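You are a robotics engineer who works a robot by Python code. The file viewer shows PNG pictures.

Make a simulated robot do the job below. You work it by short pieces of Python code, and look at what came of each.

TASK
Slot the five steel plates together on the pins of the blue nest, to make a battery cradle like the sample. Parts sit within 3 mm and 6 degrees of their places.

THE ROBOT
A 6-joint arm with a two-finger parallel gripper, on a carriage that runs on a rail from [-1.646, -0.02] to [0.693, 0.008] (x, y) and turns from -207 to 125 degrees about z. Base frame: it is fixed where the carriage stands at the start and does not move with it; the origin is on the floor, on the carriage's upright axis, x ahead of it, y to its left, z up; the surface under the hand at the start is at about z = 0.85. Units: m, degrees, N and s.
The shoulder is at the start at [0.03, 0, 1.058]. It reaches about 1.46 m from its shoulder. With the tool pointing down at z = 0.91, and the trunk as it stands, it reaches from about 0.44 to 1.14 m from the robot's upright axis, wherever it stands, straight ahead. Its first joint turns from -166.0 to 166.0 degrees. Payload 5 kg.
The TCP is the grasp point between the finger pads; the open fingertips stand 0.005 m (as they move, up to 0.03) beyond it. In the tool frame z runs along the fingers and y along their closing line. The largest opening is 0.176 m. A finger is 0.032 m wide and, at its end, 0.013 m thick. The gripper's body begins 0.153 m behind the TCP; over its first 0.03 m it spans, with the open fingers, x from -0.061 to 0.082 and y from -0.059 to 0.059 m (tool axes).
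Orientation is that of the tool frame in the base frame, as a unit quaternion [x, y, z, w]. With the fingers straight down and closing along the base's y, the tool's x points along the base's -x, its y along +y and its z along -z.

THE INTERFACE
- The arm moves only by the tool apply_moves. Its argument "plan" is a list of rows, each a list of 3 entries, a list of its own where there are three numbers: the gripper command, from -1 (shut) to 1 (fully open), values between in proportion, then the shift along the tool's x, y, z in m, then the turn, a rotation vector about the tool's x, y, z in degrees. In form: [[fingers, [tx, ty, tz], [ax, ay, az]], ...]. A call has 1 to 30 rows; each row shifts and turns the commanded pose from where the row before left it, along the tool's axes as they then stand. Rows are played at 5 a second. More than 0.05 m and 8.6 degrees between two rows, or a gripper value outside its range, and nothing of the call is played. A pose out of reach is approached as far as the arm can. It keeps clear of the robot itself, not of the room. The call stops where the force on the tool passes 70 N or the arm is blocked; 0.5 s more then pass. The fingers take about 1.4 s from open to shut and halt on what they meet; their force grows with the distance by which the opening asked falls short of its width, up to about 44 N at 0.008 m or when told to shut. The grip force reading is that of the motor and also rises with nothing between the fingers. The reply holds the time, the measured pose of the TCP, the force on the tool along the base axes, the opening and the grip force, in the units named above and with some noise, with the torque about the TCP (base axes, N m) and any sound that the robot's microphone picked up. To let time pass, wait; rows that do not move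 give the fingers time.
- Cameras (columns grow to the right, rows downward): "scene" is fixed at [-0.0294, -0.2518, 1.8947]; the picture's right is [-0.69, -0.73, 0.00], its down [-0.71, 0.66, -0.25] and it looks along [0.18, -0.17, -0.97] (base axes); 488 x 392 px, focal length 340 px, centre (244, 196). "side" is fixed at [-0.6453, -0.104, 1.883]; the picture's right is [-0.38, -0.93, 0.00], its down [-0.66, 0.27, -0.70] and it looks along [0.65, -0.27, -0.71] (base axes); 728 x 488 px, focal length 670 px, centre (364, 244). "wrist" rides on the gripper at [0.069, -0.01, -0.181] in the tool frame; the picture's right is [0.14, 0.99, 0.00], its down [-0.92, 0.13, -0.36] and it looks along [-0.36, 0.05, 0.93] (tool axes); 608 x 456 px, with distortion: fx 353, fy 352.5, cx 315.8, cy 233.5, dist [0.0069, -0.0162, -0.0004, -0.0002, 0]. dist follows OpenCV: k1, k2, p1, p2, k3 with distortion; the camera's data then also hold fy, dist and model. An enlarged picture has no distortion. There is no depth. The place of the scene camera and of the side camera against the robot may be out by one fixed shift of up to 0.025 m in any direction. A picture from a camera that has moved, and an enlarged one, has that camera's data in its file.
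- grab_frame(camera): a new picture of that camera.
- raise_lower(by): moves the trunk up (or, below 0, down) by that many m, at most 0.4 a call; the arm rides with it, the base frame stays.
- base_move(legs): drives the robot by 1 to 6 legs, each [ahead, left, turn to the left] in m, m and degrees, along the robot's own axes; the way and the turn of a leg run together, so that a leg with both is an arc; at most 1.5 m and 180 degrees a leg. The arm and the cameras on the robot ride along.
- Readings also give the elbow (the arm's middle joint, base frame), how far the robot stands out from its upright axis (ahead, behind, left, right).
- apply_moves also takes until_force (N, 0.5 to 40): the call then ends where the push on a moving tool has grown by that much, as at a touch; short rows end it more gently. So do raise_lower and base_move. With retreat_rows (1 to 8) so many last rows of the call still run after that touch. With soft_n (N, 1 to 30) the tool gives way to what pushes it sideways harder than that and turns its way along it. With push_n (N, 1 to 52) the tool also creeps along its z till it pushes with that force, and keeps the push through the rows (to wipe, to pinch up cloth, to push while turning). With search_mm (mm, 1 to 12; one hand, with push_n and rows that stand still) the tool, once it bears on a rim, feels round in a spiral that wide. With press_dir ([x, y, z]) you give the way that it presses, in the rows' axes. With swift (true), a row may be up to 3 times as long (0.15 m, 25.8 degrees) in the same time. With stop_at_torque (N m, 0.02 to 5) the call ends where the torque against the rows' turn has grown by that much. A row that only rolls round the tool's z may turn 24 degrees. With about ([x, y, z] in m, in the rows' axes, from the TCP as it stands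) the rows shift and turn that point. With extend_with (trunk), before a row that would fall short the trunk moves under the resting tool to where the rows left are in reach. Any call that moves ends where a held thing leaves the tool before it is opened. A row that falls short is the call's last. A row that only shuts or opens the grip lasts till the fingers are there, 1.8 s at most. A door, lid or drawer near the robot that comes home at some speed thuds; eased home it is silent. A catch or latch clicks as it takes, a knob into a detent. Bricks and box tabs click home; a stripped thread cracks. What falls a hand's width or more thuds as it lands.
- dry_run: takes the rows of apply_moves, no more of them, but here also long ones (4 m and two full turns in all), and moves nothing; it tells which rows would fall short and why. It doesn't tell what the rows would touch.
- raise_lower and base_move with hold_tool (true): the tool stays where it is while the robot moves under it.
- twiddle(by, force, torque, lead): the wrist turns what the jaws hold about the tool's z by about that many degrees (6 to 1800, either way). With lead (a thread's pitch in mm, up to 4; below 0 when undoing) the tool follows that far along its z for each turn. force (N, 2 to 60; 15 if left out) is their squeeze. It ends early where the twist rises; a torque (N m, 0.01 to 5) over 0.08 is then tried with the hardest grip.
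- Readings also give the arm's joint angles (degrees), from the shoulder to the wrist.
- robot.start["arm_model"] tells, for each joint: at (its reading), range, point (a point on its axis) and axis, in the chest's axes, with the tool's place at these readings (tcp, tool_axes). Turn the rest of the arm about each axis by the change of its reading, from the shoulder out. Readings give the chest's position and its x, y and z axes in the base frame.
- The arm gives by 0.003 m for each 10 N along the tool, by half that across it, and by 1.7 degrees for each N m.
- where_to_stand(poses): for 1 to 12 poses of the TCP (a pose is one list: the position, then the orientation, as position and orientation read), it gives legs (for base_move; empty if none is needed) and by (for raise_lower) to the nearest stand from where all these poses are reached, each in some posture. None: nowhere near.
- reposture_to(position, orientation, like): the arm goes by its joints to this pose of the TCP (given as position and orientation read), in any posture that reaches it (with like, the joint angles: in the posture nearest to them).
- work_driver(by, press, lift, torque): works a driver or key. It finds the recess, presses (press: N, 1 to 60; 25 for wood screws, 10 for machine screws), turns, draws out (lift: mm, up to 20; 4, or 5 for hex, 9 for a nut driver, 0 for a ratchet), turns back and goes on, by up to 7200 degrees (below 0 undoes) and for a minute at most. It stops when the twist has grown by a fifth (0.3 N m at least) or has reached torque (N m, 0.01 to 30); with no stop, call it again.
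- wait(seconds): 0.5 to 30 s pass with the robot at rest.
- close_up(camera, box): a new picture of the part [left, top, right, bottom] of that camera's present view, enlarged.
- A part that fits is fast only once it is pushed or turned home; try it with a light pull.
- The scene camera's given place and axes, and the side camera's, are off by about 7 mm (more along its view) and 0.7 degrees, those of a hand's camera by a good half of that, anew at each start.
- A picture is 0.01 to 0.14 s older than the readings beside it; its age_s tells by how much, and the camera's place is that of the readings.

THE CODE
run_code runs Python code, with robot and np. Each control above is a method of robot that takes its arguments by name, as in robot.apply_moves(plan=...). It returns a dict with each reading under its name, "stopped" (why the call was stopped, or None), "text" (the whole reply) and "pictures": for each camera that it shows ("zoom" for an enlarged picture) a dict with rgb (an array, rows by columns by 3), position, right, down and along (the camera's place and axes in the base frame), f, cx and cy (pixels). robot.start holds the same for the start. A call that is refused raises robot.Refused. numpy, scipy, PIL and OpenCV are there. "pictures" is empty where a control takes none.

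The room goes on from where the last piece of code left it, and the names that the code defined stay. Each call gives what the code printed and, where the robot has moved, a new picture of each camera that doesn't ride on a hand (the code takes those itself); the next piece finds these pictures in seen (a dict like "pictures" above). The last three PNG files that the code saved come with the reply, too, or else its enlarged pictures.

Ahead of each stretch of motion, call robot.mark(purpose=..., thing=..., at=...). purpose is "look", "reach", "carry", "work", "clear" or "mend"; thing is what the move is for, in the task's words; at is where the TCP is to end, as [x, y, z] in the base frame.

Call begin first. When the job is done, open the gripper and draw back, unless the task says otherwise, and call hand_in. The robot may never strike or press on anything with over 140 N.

Request:
begin()

```text
The code runs in /workdir/runs/start0.
t: 0.0
position: [0.5616, -0.4947, 1.1003]
orientation: [-0.001, 1.0, -0.001, 0.001]
wrist_force: [-0.1, -0.1, -0.7]
ft_torque: [-0.01, -0.02, 0.02]
opening: 0.176
grip_force: 0.0
joint angles: [43.0, 23.4, 0.0, 97.5, 0.0, 59.1, -43.0]
elbow: [0.2492, -0.204, 1.6373]
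trunk travel left (down, up): [-0.025, 0.325]
robot x, y, heading: [-0.0052, 0.001, -0.1]
stands out: [0.925, 1.878, 0.316, 0.616]
chest position: [0.0008, 0.0005, 1.0588]
chest axes: [[1.0, 0.0, 0.0], [0.0, 1.0, 0.0], [0.0, 0.0, 1.0]]
at 0 s; pictures: scene, side
```

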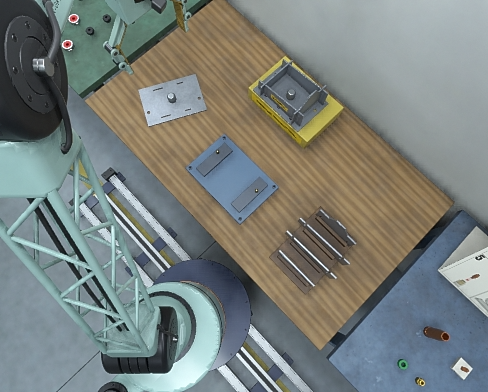

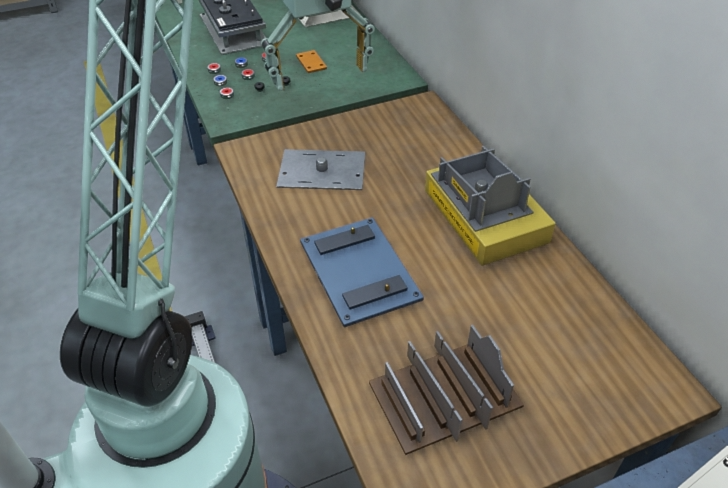

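```python
import numpy as np, cv2
from PIL import Image
print(robot.start.keys())
print(robot.start['arm_model'])
for k,v in robot.start['pictures'].items():
    print(k,{a:b for a,b in v.items() if a!='rgb'})
def save(p,name):
    Image.fromarray(np.asarray(p['rgb']).astype(np.uint8)).save(name)
r=robot.close_up(camera='side',box=[415,135,565,270]); save(r['pictures']['zoom'],'a.png'); print({a:b for a,b in r['pictures']['zoom'].items() if a!='rgb'}, r['pictures']['zoom']['rgb'].shape)
r=robot.close_up(camera='side',box=[360,315,530,460]); save(r['pictures']['zoom'],'b.png')
r=robot.close_up(camera='scene',box=[240,50,350,150]); save(r['pictures']['zoom'],'c.png')
```

```text
dict_keys(['stopped', 'text', 't', 'position', 'orientation', 'wrist_force', 'ft_torque', 'opening', 'grip_force', 'joint angles', 'elbow', 'trunk travel left (down, up)', 'robot x, y, heading', 'stands out', 'chest position', 'chest axes', 'pictures', 'arm_model'])
{'at': [43.01, 23.44, 0.0, 97.47, 0.0, 59.08, -43.01], 'range': [[-164.0, 164.0], [-84.0, 118.0], [0.0, 0.0], [2.0, 147.0], [-164.0, 164.0], [-115.0, 115.0], [-172.0, 172.0]], 'point': [[0.03, 0.0, -0.178], [0.03, 0.0, 0.0], [0.0867, -0.0529, 0.1788], [0.2492, -0.2045, 0.5781], [0.3605, -0.3083, 0.5394], [0.5612, -0.4955, 0.375], [0.5612, -0.4955, 0.305]], 'axis': [[0.0, 0.0, -1.0], [0.6822, 0.7312, 0.0], [0.0, 0.0, 0.0], [0.6822, 0.7312, 0.0], [0.6273, -0.5852, -0.5137], [0.6821, 0.7312, 0.0], [0.0, -0.0001, -1.0]], 'slides': [False, False, False, False, False, False, False], 'tcp': [0.5612, -0.4956, 0.042], 'tool_axes': [[-1.0, 0.0, 0.0], [0.0, 1.0, -0.0001], [0.0, -0.0001, -1.0]]}
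scene {'position': array([-0.0294, -0.2518,  1.8947]), 'right': array([-0.6858, -0.7278,  0.    ]), 'down': array([-0.7055,  0.6647, -0.2459]), 'along': array([ 0.179 , -0.1687, -0.9693]), 'f': 340.5, 'cx': 244.0, 'cy': 196.0, 'age_s': 0.063}
wrist {'position': array([ 0.4927, -0.5047,  1.28  ]), 'right': array([-0.1375,  0.9905,  0.001 ]), 'down': array([0.9234, 0.1278, 0.3619]), 'along': array([ 0.3584,  0.0507, -0.9322]), 'f': 353.0, 'cx': 315.8, 'cy': 233.5, 'fy': 352.5, 'dist': array([ 0.0069, -0.0162, -0.0004, -0.0002,  0.    ]), 'model': 'radial', 'age_s': 0.029}
side {'position': array([-0.6453, -0.104 ,  1.883 ]), 'right': array([-0.3762, -0.9266,  0.    ]), 'down': array([-0.6574,  0.2669, -0.7047]), 'along': array([ 0.653 , -0.2651, -0.7095]), 'f': 670.4, 'cx': 364.0, 'cy': 244.0, 'age_s': 0.081}
{'position': array([-0.6453, -0.104 ,  1.883 ]), 'right': array([-0.3762, -0.9266,  0.    ]), 'down': array([-0.6574,  0.2669, -0.7047]), 'along': array([ 0.653 , -0.2651, -0.7095]), 'f': 2423.3, 'cx': -91.5, 'cy': 394.0, 'age_s': 0.081} (488, 728, 3)
at 0 s; pictures: a.png, b.png, c.png
```

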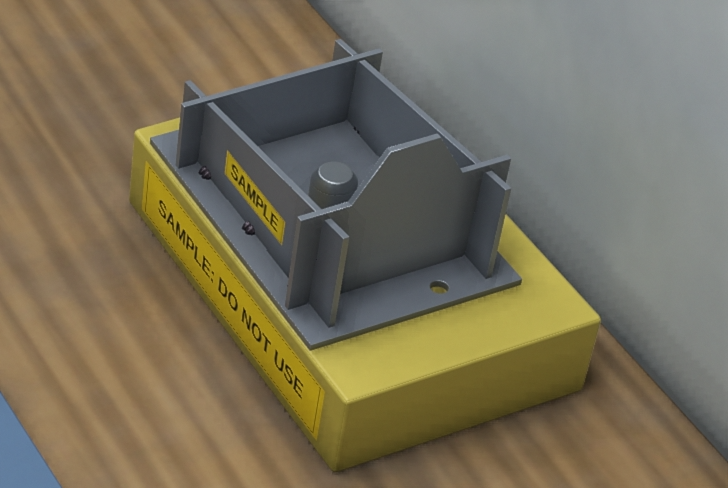

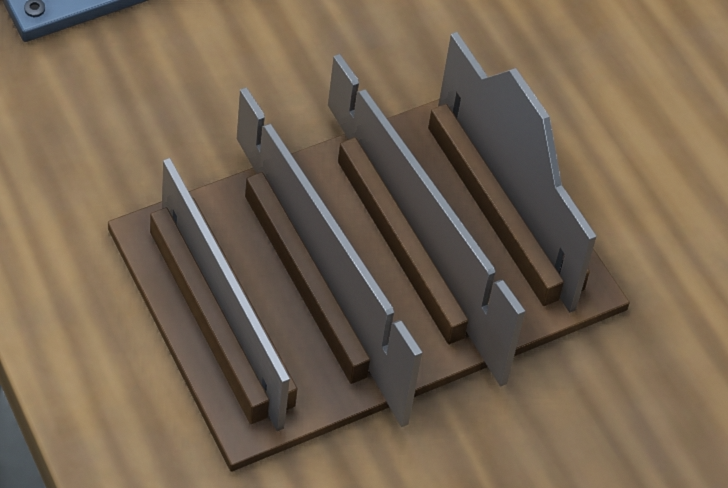

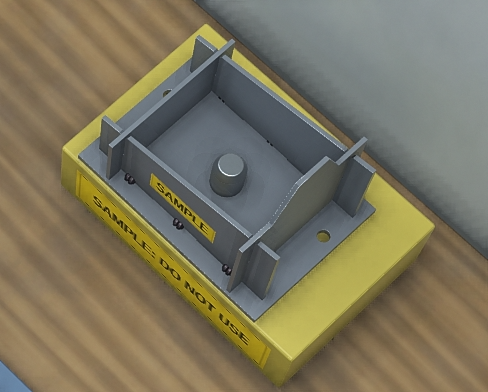

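```python
Z={}
def zoom(cam,box,name):
    r=robot.close_up(camera=cam,box=box); p=r['pictures']['zoom']; save(p,name+'.png'); Z[name]=p; return p
def grab(cam,name):
    r=robot.grab_frame(camera=cam); p=r['pictures'][cam]; save(p,name+'.png'); Z[name]=p; return p
zoom('side',[265,130,385,210],'s_base')
zoom('side',[290,210,440,330],'s_nest')
grab('wrist','w0')
```

```text
at 0 s; pictures: s_base.png, s_nest.png, w0.png
```

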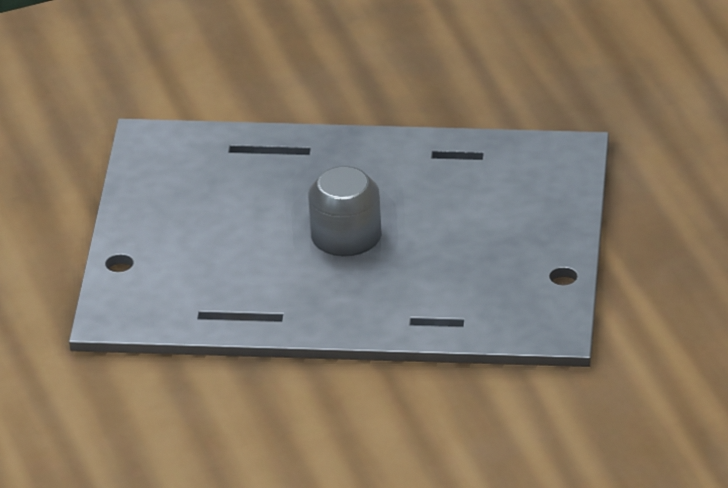

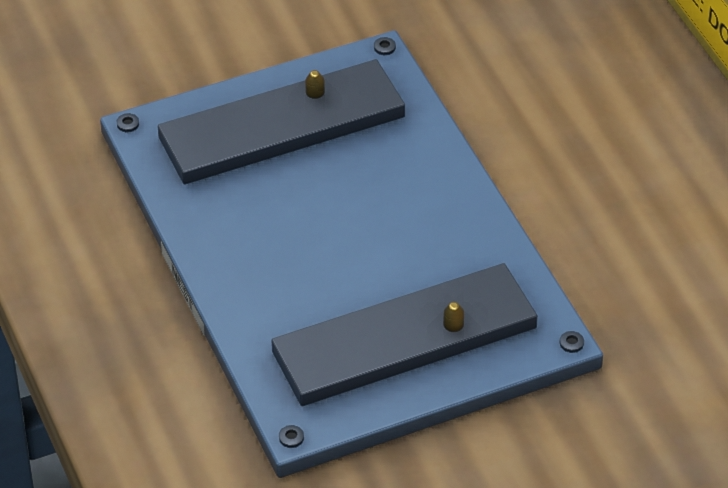

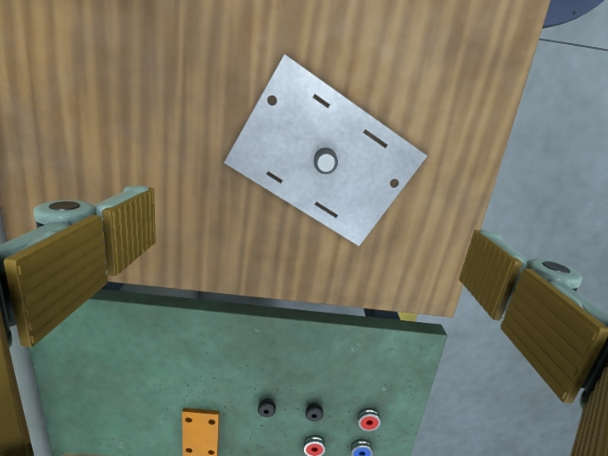

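```python
zoom('scene',[130,65,215,135],'c_base')
zoom('scene',[175,130,290,228],'c_nest')
zoom('scene',[260,200,365,300],'c_rack')
```

```text
at 0 s; pictures: c_base.png, c_nest.png, c_rack.png
```

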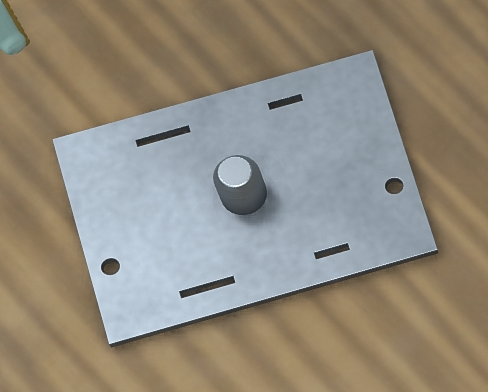

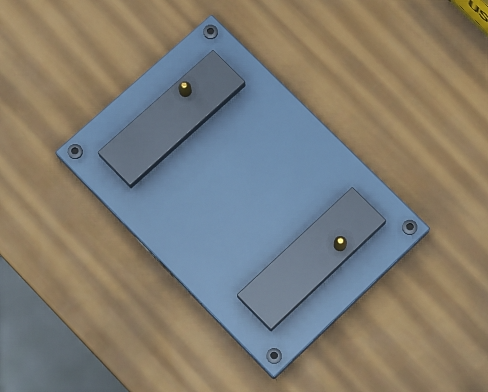

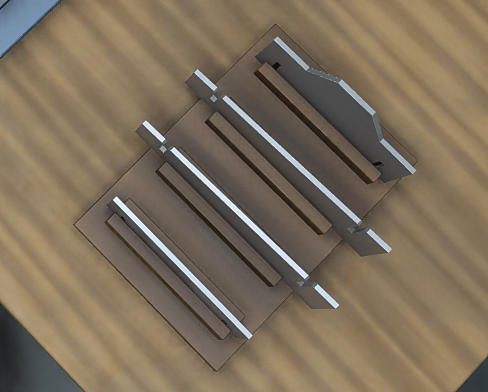

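```python
p=zoom('wrist',[205,45,445,255],'w_base')
print({a:b for a,b in p.items() if a!='rgb'},p['rgb'].shape)
def ray(p,uv):
    u,v=uv
    if 'dist' in p and p.get('dist') is not None:
        K=np.array([[p['f'],0,p['cx']],[0,p.get('fy',p['f']),p['cy']],[0,0,1.]])
        x,y=cv2.undistortPoints(np.array([[[u,v]]],float),K,np.array(p['dist']))[0,0]
    else:
        x=(u-p['cx'])/p['f']; y=(v-p['cy'])/p.get('fy',p['f'])
    d=x*np.array(p['right'])+y*np.array(p['down'])+np.array(p['along'])
    return np.array(p['position'],float), d/np.linalg.norm(d)
def onz(p,uv,z):
    o,d=ray(p,uv); return o+d*(z-o[2])/d[2]
def tri(*obs):
    A=np.zeros((3,3));b=np.zeros(3);R=[]
    for p,uv in obs:
        o,d=ray(p,uv);M=np.eye(3)-np.outer(d,d);A+=M;b+=M@o;R.append((o,M))
    X=np.linalg.solve(A,b)
    return X,[round(float(np.linalg.norm(M@(X-o)))*1000,1) for o,M in R]
def proj(p,X):
    X=np.atleast_2d(X)-np.array(p['position'])
    x=X@p['right']/(X@p['along']);y=X@p['down']/(X@p['along'])
    if 'dist' in p and p.get('dist') is not None:
        k1,k2,p1,p2,k3=p['dist'];r2=x*x+y*y;f=1+k1*r2+k2*r2**2+k3*r2**3
        x,y=x*f+2*p1*x*y+p2*(r2+2*x*x),y*f+p1*(r2+2*y*y)+2*p2*x*y
    return np.c_[x*p['f']+p['cx'],y*p.get('fy',p['f'])+p['cy']]
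np.set_printoptions(precision=4,suppress=True,linewidth=150)
for n,a,b in [('c1',(119,119),(54,139)),('c2',(608,132),(373,50)),('c3',(591,358),(437,250)),('c4',(70,343),(109,343)),('h1',(119,263),(110,266)),('h2',(563,275),(394,185)),('knob',(342,182),(234,171))]:
    print(n,tri((Z['s_base'],a),(Z['c_base'],b)))
for n,a,b in [('pin1',(314,73),(184,87)),('pin2',(453,305),(340,240)),('n1',(101,120),(56,153)),('n2',(396,31),(211,15)),('n3',(603,354),(429,229)),('n4',(279,465),(274,376))]:
    print(n,tri((Z['s_nest'],a),(Z['c_nest'],b)))
```

```text
{'position': array([ 0.4927, -0.5047,  1.28  ]), 'right': array([-0.1375,  0.9905,  0.001 ]), 'down': array([0.9234, 0.1278, 0.3619]), 'along': array([ 0.3584,  0.0507, -0.9322]), 'f': 763.1, 'cx': 284.0, 'cy': 407.7, 'age_s': 0.029} (454, 608, 3)
c1 (array([ 0.6781, -0.4267,  0.8615]), [0.6, 0.6])
c2 (array([ 0.5887, -0.6071,  0.866 ]), [1.1, 1.1])
c3 (array([ 0.4615, -0.5471,  0.8648]), [2.1, 2.1])
c4 (array([ 0.5516, -0.3663,  0.8596]), [1.4, 1.4])
h1 (array([ 0.589 , -0.3982,  0.8614]), [1.2, 1.2])
h2 (array([ 0.511 , -0.556 ,  0.8656]), [1.4, 1.4])
knob (array([ 0.5697, -0.4863,  0.8897]), [1.2, 1.2])
pin1 (array([ 0.3145, -0.4652,  0.8986]), [2.5, 2.5])
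pin2 (array([ 0.1421, -0.469 ,  0.8956]), [2.8, 2.8])
n1 (array([ 0.3533, -0.3596,  0.8681]), [2.1, 2.1])
n2 (array([ 0.3554, -0.5289,  0.8708]), [2.4, 2.4])
n3 (array([ 0.1049, -0.5318,  0.8717]), [3.7, 3.7])
n4 (array([ 0.1039, -0.3641,  0.8677]), [2.9, 2.9])
at 0 s; pictures: w_base.png
```

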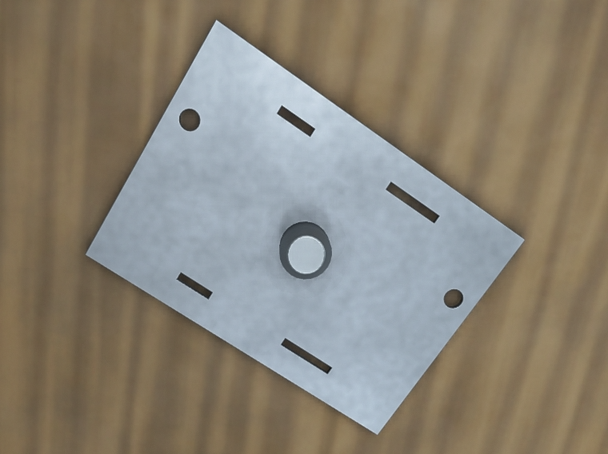

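```python
W={'c1':(378,434),'c2':(86,255),'c3':(216,20),'c4':(524,240),'h1':(453,298.5),'h2':(189.5,119.5),'knob':(306.5,254.5)}
S={'c1':(119,119),'c2':(608,132),'c3':(591,358),'c4':(70,343),'h1':(119,263),'h2':(563,275),'knob':(342,182)}
C={'c1':(54,139),'c2':(373,50),'c3':(437,250),'c4':(109,343),'h1':(110,266),'h2':(394,185),'knob':(234,171)}
for k in W:
    print(k,onz(Z['w_base'],W[k],0.856),tri((Z['w_base'],W[k]),(Z['s_base'],S[k]),(Z['c_base'],C[k])))
zoom('side',[435,140,540,235],'s_samp')
zoom('scene',[252,52,335,130],'c_samp')
zoom('side',[378,335,478,445],'s_rackA')
```

```text
c1 [ 0.6648 -0.423   0.856 ] (array([ 0.6621, -0.4243,  0.8751]), [5.1, 1.5, 5.7])
c2 [ 0.581  -0.6025  0.856 ] (array([ 0.5778, -0.6007,  0.8776]), [3.3, 3.1, 3.6])
c3 [ 0.4553 -0.5436  0.856 ] (array([ 0.4569, -0.5441,  0.8707]), [1.8, 3.2, 2.2])
c4 [ 0.5397 -0.3646  0.856 ] (array([ 0.5418, -0.3659,  0.8688]), [4.4, 1.0, 4.8])
h1 [ 0.5771 -0.3962  0.856 ] (array([ 0.5778, -0.3972,  0.8716]), [4.6, 1.1, 5.0])
h2 [ 0.5033 -0.5524  0.856 ] (array([ 0.5036, -0.552 ,  0.8744]), [1.8, 2.7, 2.7])
knob [ 0.564  -0.4818  0.856 ] (array([ 0.5588, -0.4833,  0.9009]), [2.5, 1.8, 4.1])
at 0 s; pictures: s_samp.png, c_samp.png, s_rackA.png
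```

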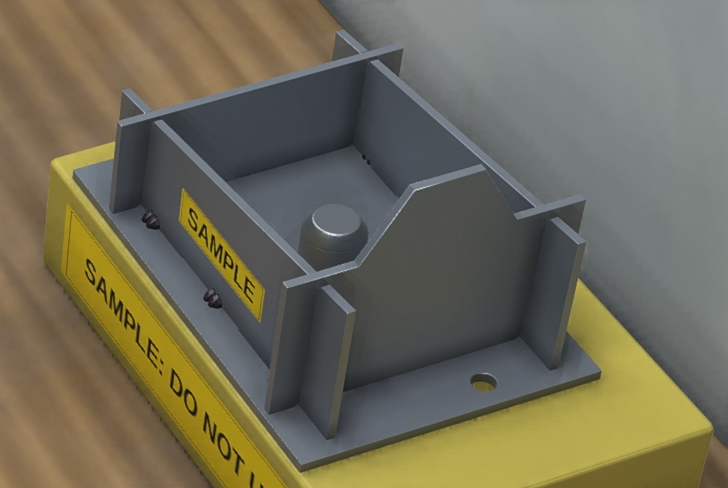

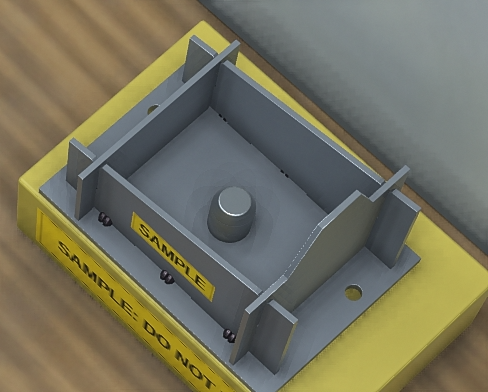

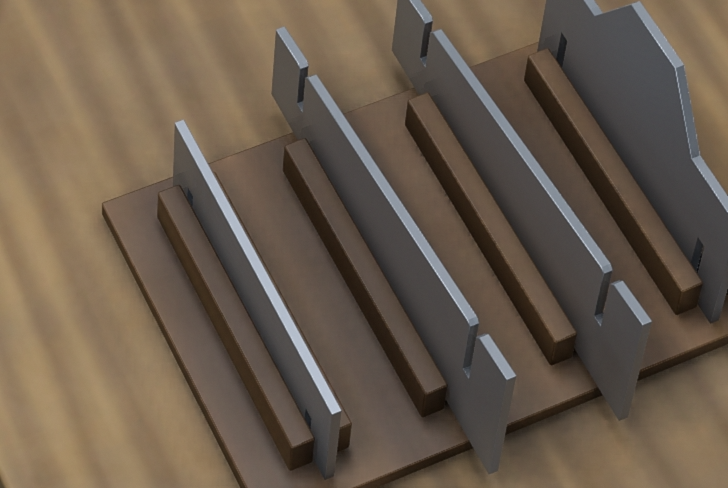

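```python
zoom('side',[360,315,530,460],'s_rack')
sr=Z['s_rack'];cr=Z['c_rack']
pts={'A_far':((168,160),(114,199)),'A_near':((286,379),(250,336)),
'B_far':((243,90),(144,123)),'B_near':((418,352),(337,306)),
'C_far':((337,56),(196,72)),'C_near':((520,310),(390,250)),
'D_far':((455,33),(276,39)),'D_near':((592,237),(414,172)),'D_t1':((514,70),(340,81)),'D_t2':((546,118),(376,114)),
'r1':((108,222),(75,224)),'r2':((231,464),(216,370)),'r3':((629,304),(418,160))}
for k,(a,b) in pts.items(): print(k,tri((sr,a),(cr,b)))
ss=Z['s_samp'];cs=Z['c_samp']
pts={'lowL':((119,123),(80,178)),'lowR':((402,47),(238,42)),'tallL':((286,285),(247,310)),'tallR':((583,199),(408,168)),
'sideL_far':((127,91),(73,140)),'sideL_near':((351,309),(294,320)),'sideR_far':((340,32),(194,37)),'sideR_near':((582,240),(417,208)),
'hole':((483,382),(353,292)),'knob':((336,219),(234,200)),'bL_far':((74,171),(39,189)),'bR_near':((601,371),(421,259))}
for k,(a,b) in pts.items(): print(k,tri((ss,a),(cs,b)))
```

```text
A_far (array([-0.036 , -0.3894,  0.9141]), [4.2, 4.2])
A_near (array([-0.1711, -0.392 ,  0.9128]), [4.3, 4.3])
B_far (array([-0.0115, -0.4438,  0.9157]), [3.6, 3.6])
B_near (array([-0.1948, -0.447 ,  0.9395]), [4.3, 4.3])
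C_far (array([-0.0111, -0.4989,  0.9172]), [3.8, 3.8])
C_near (array([-0.194 , -0.5018,  0.9409]), [4.2, 4.2])
D_far (array([-0.0346, -0.5543,  0.9379]), [4.2, 4.2])
D_near (array([-0.1696, -0.5564,  0.9362]), [4.4, 4.4])
D_t1 (array([-0.0863, -0.5557,  0.9684]), [4.2, 4.2])
D_t2 (array([-0.1191, -0.5555,  0.9703]), [3.5, 3.5])
r1 (array([-0.029 , -0.3602,  0.8644]), [3.2, 3.2])
r2 (array([-0.1778, -0.3627,  0.8624]), [4.1, 4.1])
r3 (array([-0.1758, -0.5876,  0.8651]), [4.3, 4.3])
lowL (array([ 0.3509, -0.6827,  0.9785]), [2.1, 2.1])
lowR (array([ 0.3521, -0.8191,  0.9781]), [2.3, 2.3])
tallL (array([ 0.2158, -0.6855,  0.9964]), [2.6, 2.6])
tallR (array([ 0.2149, -0.8193,  0.9985]), [2.7, 2.7])
sideL_far (array([ 0.3746, -0.6993,  0.9737]), [1.6, 1.6])
sideL_near (array([ 0.1923, -0.7005,  0.9979]), [3.0, 3.0])
sideR_far (array([ 0.3741, -0.8022,  0.976 ]), [1.5, 1.5])
sideR_near (array([ 0.193 , -0.8045,  0.9987]), [3.3, 3.3])
hole (array([ 0.1975, -0.7749,  0.9293]), [2.9, 2.9])
knob (array([ 0.2848, -0.7522,  0.9553]), [2.5, 2.5])
bL_far (array([ 0.3841, -0.682 ,  0.9279]), [2.1, 2.1])
bR_near (array([ 0.1838, -0.8218,  0.9306]), [3.1, 3.1])
at 0 s; pictures: s_rack.png
```

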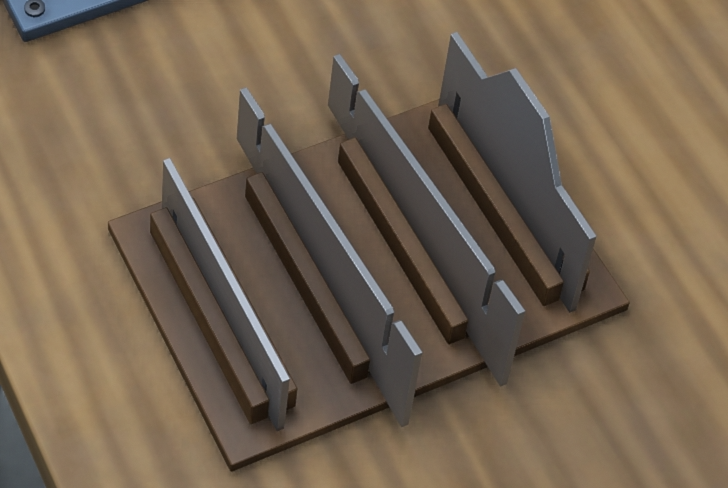

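```python
zoom('side',[245,0,395,100],'s_grip')
zoom('scene',[95,0,205,85],'c_grip')
from scipy.spatial.transform import Rotation as Rot
def Rdown(yaw):
    # yaw 0: tool x = -X, y=+Y, z=-Z
    return Rot.from_euler('z',yaw,degrees=True)*Rot.from_matrix(np.diag([-1.,1,-1]))
for nm,P,yaw in [('A',[-0.104,-0.39,0.92],0),('A180',[-0.104,-0.39,0.92],180),('B',[-0.104,-0.445,0.93],0),('B180',[-0.104,-0.445,0.93],180),('D',[-0.104,-0.555,0.95],0),('nest',[0.228,-0.447,0.92],0),('nest',[0.228,-0.397,0.94],0),('nest90',[0.16,-0.447,0.94],90),('nest-90',[0.16,-0.447,0.94],-90)]:
    r=robot.where_to_stand(poses=[list(P)+list(Rdown(yaw).as_quat())]); print(nm,r['text'])
```

```text
A legs: []
by: 0.0
A180 legs: []
by: 0.0
B legs: []
by: 0.0
B180 legs: []
by: 0.0
D legs: []
by: 0.0
nest legs: []
by: 0.0
nest legs: []
by: 0.0
nest90 legs: []
by: 0.0
nest-90 legs: []
by: 0.0
at 0 s; pictures: scene, side, s_grip.png, c_grip.png
```

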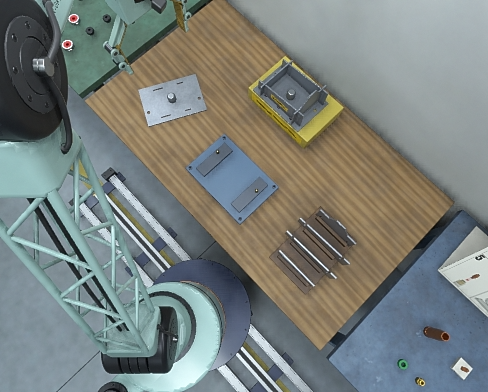

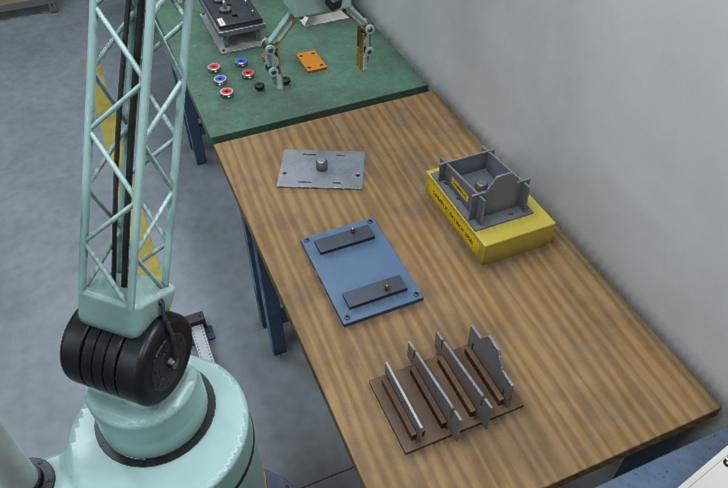

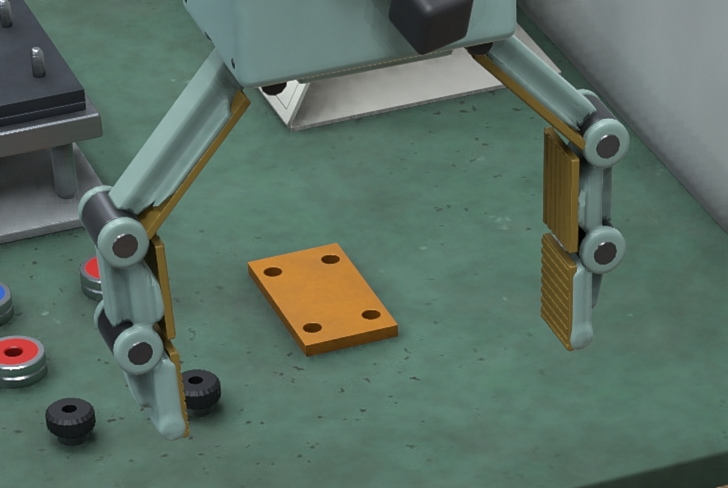

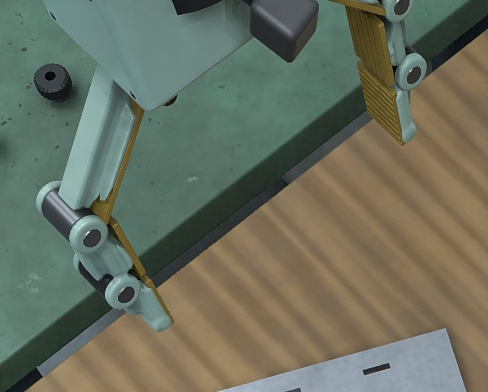

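```python
for i in range(4):
    r=robot.grab_frame(camera='wrist'); p=r['pictures']['wrist']
    print([k for k in r.keys()], p['position'],p['right'],p['down'],p['along'])
print(r['text'])
r=robot.dry_run(plan=[[1,[0,0,0.1],[0,0,25]]]); print(r)
```

```text
['stopped', 'text', 'taken', 'pictures'] [ 0.4927 -0.5047  1.28  ] [-0.1375  0.9905  0.001 ] [0.9234 0.1278 0.3619] [ 0.3584  0.0507 -0.9322]
['stopped', 'text', 'taken', 'pictures'] [ 0.4927 -0.5047  1.28  ] [-0.1375  0.9905  0.001 ] [0.9234 0.1278 0.3619] [ 0.3584  0.0507 -0.9322]
['stopped', 'text', 'taken', 'pictures'] [ 0.4927 -0.5047  1.28  ] [-0.1375  0.9905  0.001 ] [0.9234 0.1278 0.3619] [ 0.3584  0.0507 -0.9322]
['stopped', 'text', 'taken', 'pictures'] [ 0.4927 -0.5047  1.28  ] [-0.1375  0.9905  0.001 ] [0.9234 0.1278 0.3619] [ 0.3584  0.0507 -0.9322]
taken
{'stopped': None, 'text': 'every row is in reach', 'every row is in reach': '', 'pictures': {}}
at 0 s; pictures: scene, side
```

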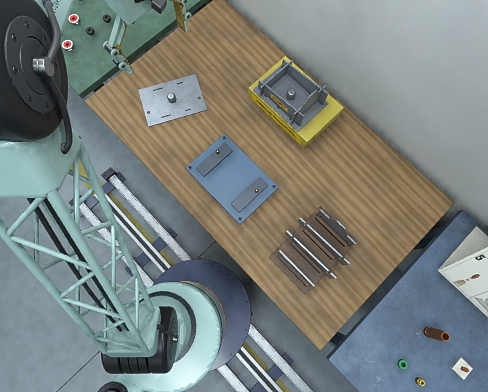

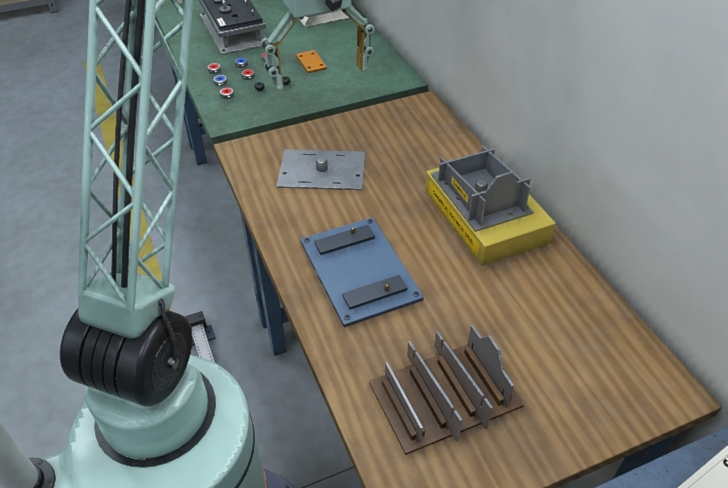

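```python
from scipy.spatial.transform import Slerp
ST={'p':np.array([0.5616,-0.4947,1.1003]),'R':Rdown(0),'g':1.0}
LOG=[]
def gcmd(w): return float(np.clip(2*w/0.176-1,-1,1))
def rows_from(poses,gs,p0=None,R0=None):
    p=ST['p'] if p0 is None else p0; R=ST['R'] if R0 is None else R0; rows=[]
    for (q,Q),g in zip(poses,gs):
        rows.append([float(g),[float(x) for x in R.inv().apply(q-p)],[float(x) for x in (R.inv()*Q).as_rotvec(degrees=True)]]); p,R=q,Q
    return rows
def yaw_of(R):
    x=R.apply([1,0,0]); return float(np.degrees(np.arctan2(-x[1],-x[0])))
def show(r):
    R=Rot.from_quat(r['orientation'])
    print('t',r['t'],'pos',r['position'],'yaw %.2f'%yaw_of(R),'z',R.apply([0,0,1]),'F',r['wrist_force'],'T',r['ft_torque'],'open',r['opening'],'grip',r['grip_force'],'stopped',r['stopped'])
def play(poses,gs,**kw):
    rows=rows_from(poses,gs)
    r=robot.apply_moves(plan=rows,**kw); LOG.append(r); show(r)
    if r['stopped'] is None and not kw.get('push_n') and not kw.get('soft_n'):
        ST['p'],ST['R']=np.array(poses[-1][0]),poses[-1][1]
    else:
        ST['p'],ST['R']=np.array(r['position']),Rot.from_quat(r['orientation'])
    ST['g']=gs[-1]; ST['last']=r
    return r
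def path(pts,R1=None,g=None,vmax=0.04,wmax=7.5,nmin=2,rspan=(0,1),gspan=(0,1),blend=0.04,hold=0):
    # polyline from the commanded place through pts with rounded corners, eased
    P=[ST['p']]+[np.array(x,float) for x in pts]
    dense=[P[0]]
    for i in range(1,len(P)-1):
        a,b,c=P[i-1],P[i],P[i+1]
        r=min(blend,np.linalg.norm(b-a)*0.6,np.linalg.norm(c-b)*0.6)
        s=b+(a-b)/np.linalg.norm(a-b)*r; e=b+(c-b)/np.linalg.norm(c-b)*r
        for t in np.linspace(0,1,12): dense.append((1-t)**2*s+2*t*(1-t)*b+t*t*e)
    dense.append(P[-1]); dense=np.array(dense)
    L=np.r_[0,np.cumsum(np.linalg.norm(np.diff(dense,axis=0),axis=1))]
    R0=ST['R']; R1=R0 if R1 is None else R1; g0=ST['g']; g=g0 if g is None else g
    rv=(R0.inv()*R1).as_rotvec()
    for n in range(nmin,31-hold):
        u=np.arange(1,n+1)/n
        a=min(0.5,2.5/n)
        s=np.where(u<a,u*u/(2*a),np.where(u>1-a,1-a-(1-u)**2/(2*a),u-a/2))/(1-a)
        pos=np.array([np.interp(s*L[-1],L,dense[:,k]) for k in range(3)]).T
        f=np.clip((s-rspan[0])/(rspan[1]-rspan[0]),0,1)
        dp=np.linalg.norm(np.diff(np.vstack([P[0],pos]),axis=0),axis=1).max()
        dr=np.diff(np.r_[0,f]).max()*np.degrees(np.linalg.norm(rv))
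        if dp<=vmax and dr<=wmax: break
    poses=[(pos[i],R0*Rot.from_rotvec(rv*f[i])) for i in range(n)]
    gs=list(g0+(g-g0)*np.clip((u-gspan[0])/(gspan[1]-gspan[0]),0,1))
    poses+= [poses[-1]]*hold; gs+=[gs[-1]]*hold
    return poses,gs
def go(pts,R1=None,g=None,kw={},**k):
    return play(*path(pts,R1,g,**k),**kw)
robot.mark(purpose='reach',thing='base plate',at=[0.561,-0.483,0.89])
r=go([[0.561,-0.483,0.965]],Rdown(-25.3),gcmd(0.06),vmax=0.03)
print(r['text'])
grab('wrist','w1'); zoom('side',[265,70,385,200],'s_g1')
```

```text
t 2.0 pos [0.5605, -0.4838, 0.965] yaw -25.07 z [-0.0028 -0.0035 -1.    ] F [0.8, -0.4, 1.1] T [0.02, -0.01, 0.0] open 0.0594 grip 0.0 stopped None
t: 2.0
position: [0.5605, -0.4838, 0.965]
orientation: [0.217, 0.976, -0.002, -0.001]
wrist_force: [0.8, -0.4, 1.1]
ft_torque: [0.02, -0.01, 0.0]
opening: 0.0594
grip_force: 0.0
joint angles: [42.3, 29.3, 0.0, 106.4, -0.3, 44.3, -17.0]
elbow: [0.2956, -0.2428, 1.6021]
joints allow a turn about the tool's z of: [190.0, -150.0]
trunk travel left (down, up): [-0.025, 0.325]
robot x, y, heading: [-0.0052, 0.001, -0.1]
stands out: [0.925, 1.878, 0.316, 0.555]
chest position: [0.0008, 0.0004, 1.0588]
chest axes: [[1.0, 0.0, 0.0], [0.0, 1.0, 0.0001], [0.0, -0.0001, 1.0]]
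at 2 s; pictures: scene, side, w1.png, s_g1.png
```

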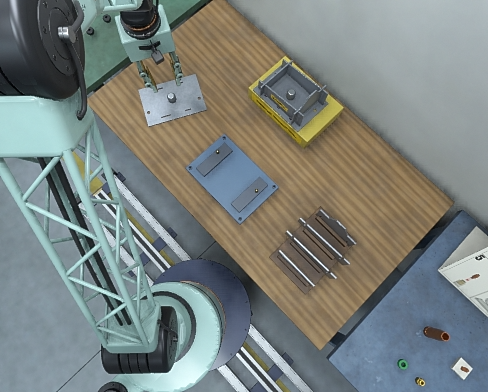

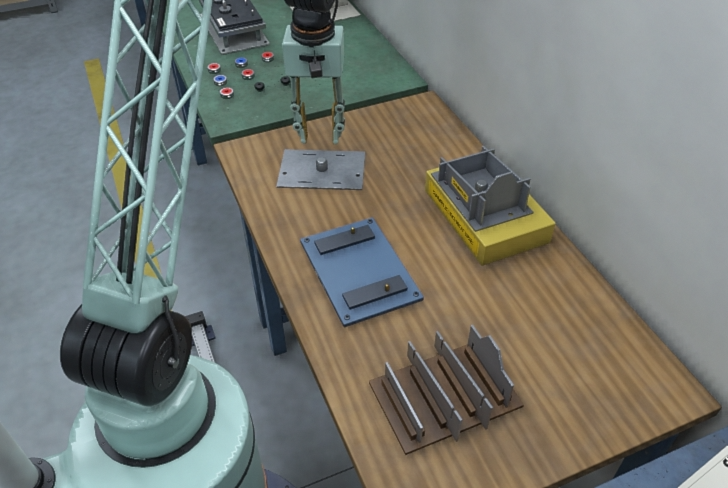

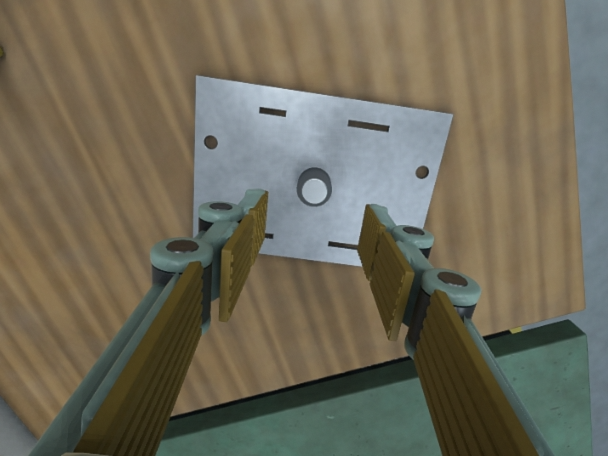

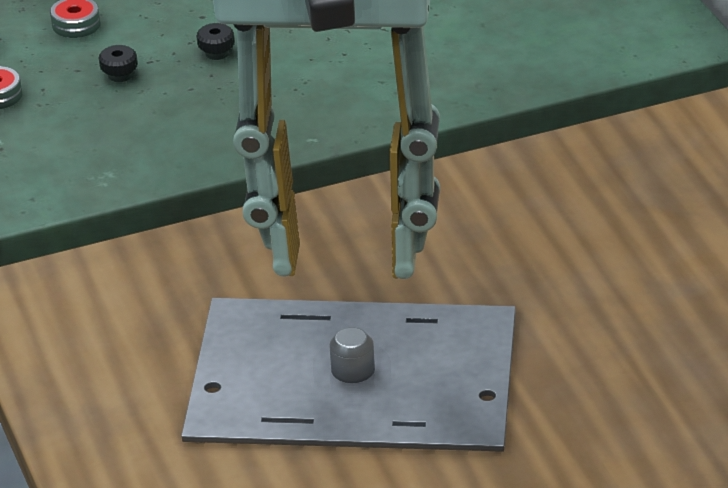

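```python
p=zoom('wrist',[180,60,470,278],'w_base1')
def camtool(p,pos,R):
    Rc=np.c_[p['right'],p['down'],p['along']]
    return R.inv().apply(np.array(p['position'])-pos), R.inv().as_matrix()@Rc
print(camtool(Z['w0'],np.array([0.5616,-0.4947,1.1003]),Rdown(0)))
print(camtool(Z['w1'],ST['p'],ST['R']))
print(camtool(Z['w1'],np.array(r['position']),Rot.from_quat(r['orientation'])))
zoom('scene',[125,35,215,135],'c_g1')
print({a:b for a,b in p.items() if a!='rgb'})
```

```text
(array([ 0.0689, -0.01  , -0.1797]), array([[ 0.1375, -0.9234, -0.3584],
       [ 0.9905,  0.1278,  0.0507],
       [-0.001 , -0.3619,  0.9322]]))
(array([ 0.0681, -0.0108, -0.18  ]), array([[ 0.1408, -0.9228, -0.3586],
       [ 0.99  ,  0.1323,  0.0484],
       [ 0.0028, -0.3619,  0.9322]]))
(array([ 0.0682, -0.0104, -0.1799]), array([[ 0.1368, -0.9229, -0.3598],
       [ 0.9906,  0.1271,  0.051 ],
       [-0.0014, -0.3635,  0.9316]]))
{'position': array([ 0.4948, -0.4637,  1.145 ]), 'right': array([ 0.2958,  0.9552, -0.0028]), 'down': array([ 0.8908, -0.2747,  0.3619]), 'along': array([ 0.3449, -0.1095, -0.9322]), 'f': 734.9, 'cx': 284.6, 'cy': 361.5, 'age_s': 0.042}
at 2 s; pictures: w_base1.png, c_g1.png
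```

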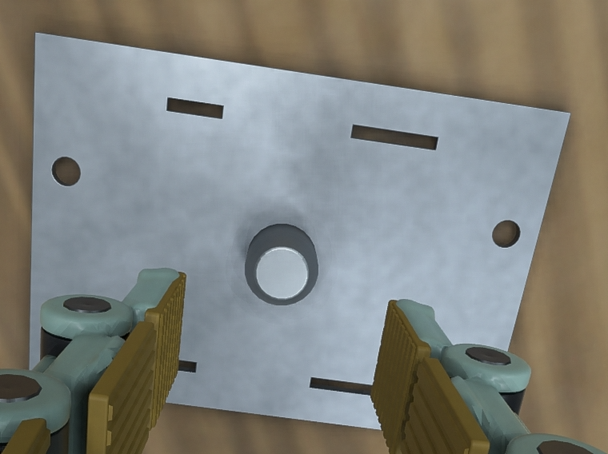

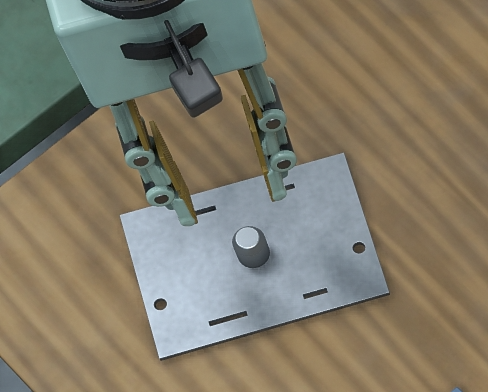

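```python
from scipy.optimize import least_squares
from scipy.ndimage import map_coordinates, gaussian_filter
z0=0.858
hp=lambda uv: onz(Z['w_base'],uv,z0)
cs_=[hp(W[k]) for k in ['c1','c2','c3','c4']]; c0=np.mean(cs_,0)
ux=(cs_[1]+cs_[2]-cs_[0]-cs_[3]);ux/=np.linalg.norm(ux); vy=np.cross([0,0,1],ux)
print(c0,np.degrees(np.arctan2(ux[1],ux[0])))
loc=lambda X: np.array([(X-c0)@ux,(X-c0)@vy])
for uv in [W['c1'],W['c2'],W['c3'],W['c4'],W['h1'],W['h2'],(282,106),(315,128),(310,137),(277,114),(391,182),(439,215),(435,223),(386,190),(181,273),(212,291),(208,299),(177,281),(285,339),(332,366),(328,374),(281,346)]:
    print(uv,loc(hp(uv)))
for k,uv in {'c3':(36,33),'c4':(570,113),'h1':(506,233.5),'h2':(66,171),'knob':(282,273)}.items():
    print(k,tri((Z['w_base'],W[k]),(Z['w_base1'],uv)))
```

```text
[ 0.5599 -0.4836  0.858 ] -115.1421030938794
(378, 434) [-0.0987  0.0687]
(86, 255) [0.0985 0.0691]
(216, 20) [ 0.0986 -0.0691]
(524, 240) [-0.0984 -0.0687]
(453, 298.5) [-0.0858 -0.0217]
(189.5, 119.5) [ 0.0862 -0.0221]
(282, 106) [ 0.0496 -0.0537]
(315, 128) [ 0.0294 -0.0541]
(310, 137) [ 0.0292 -0.049 ]
(277, 114) [ 0.0497 -0.0491]
(391, 182) [-0.0195 -0.0538]
(439, 215) [-0.0513 -0.054 ]
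(435, 223) [-0.0521 -0.0494]
(386, 190) [-0.0197 -0.049 ]
(181, 273) [0.0497 0.0492]
(212, 291) [0.03   0.0485]
(208, 299) [0.0295 0.0536]
(177, 281) [0.0493 0.0543]
(285, 339) [-0.0195  0.0496]
(332, 366) [-0.0512  0.0483]
(328, 374) [-0.052   0.0536]
(281, 346) [-0.0198  0.0543]
c3 (array([ 0.456 , -0.5426,  0.867 ]), [0.2, 0.2])
c4 (array([ 0.5446, -0.3513,  0.8128]), [0.9, 0.9])
h1 (array([ 0.578 , -0.3955,  0.8494]), [1.1, 1.1])
h2 (array([ 0.5024, -0.5512,  0.8669]), [0.6, 0.6])
knob (array([ 0.5574, -0.4841,  0.8902]), [0.9, 0.9])
at 2 s; pictures: none, as the robot has not moved
```

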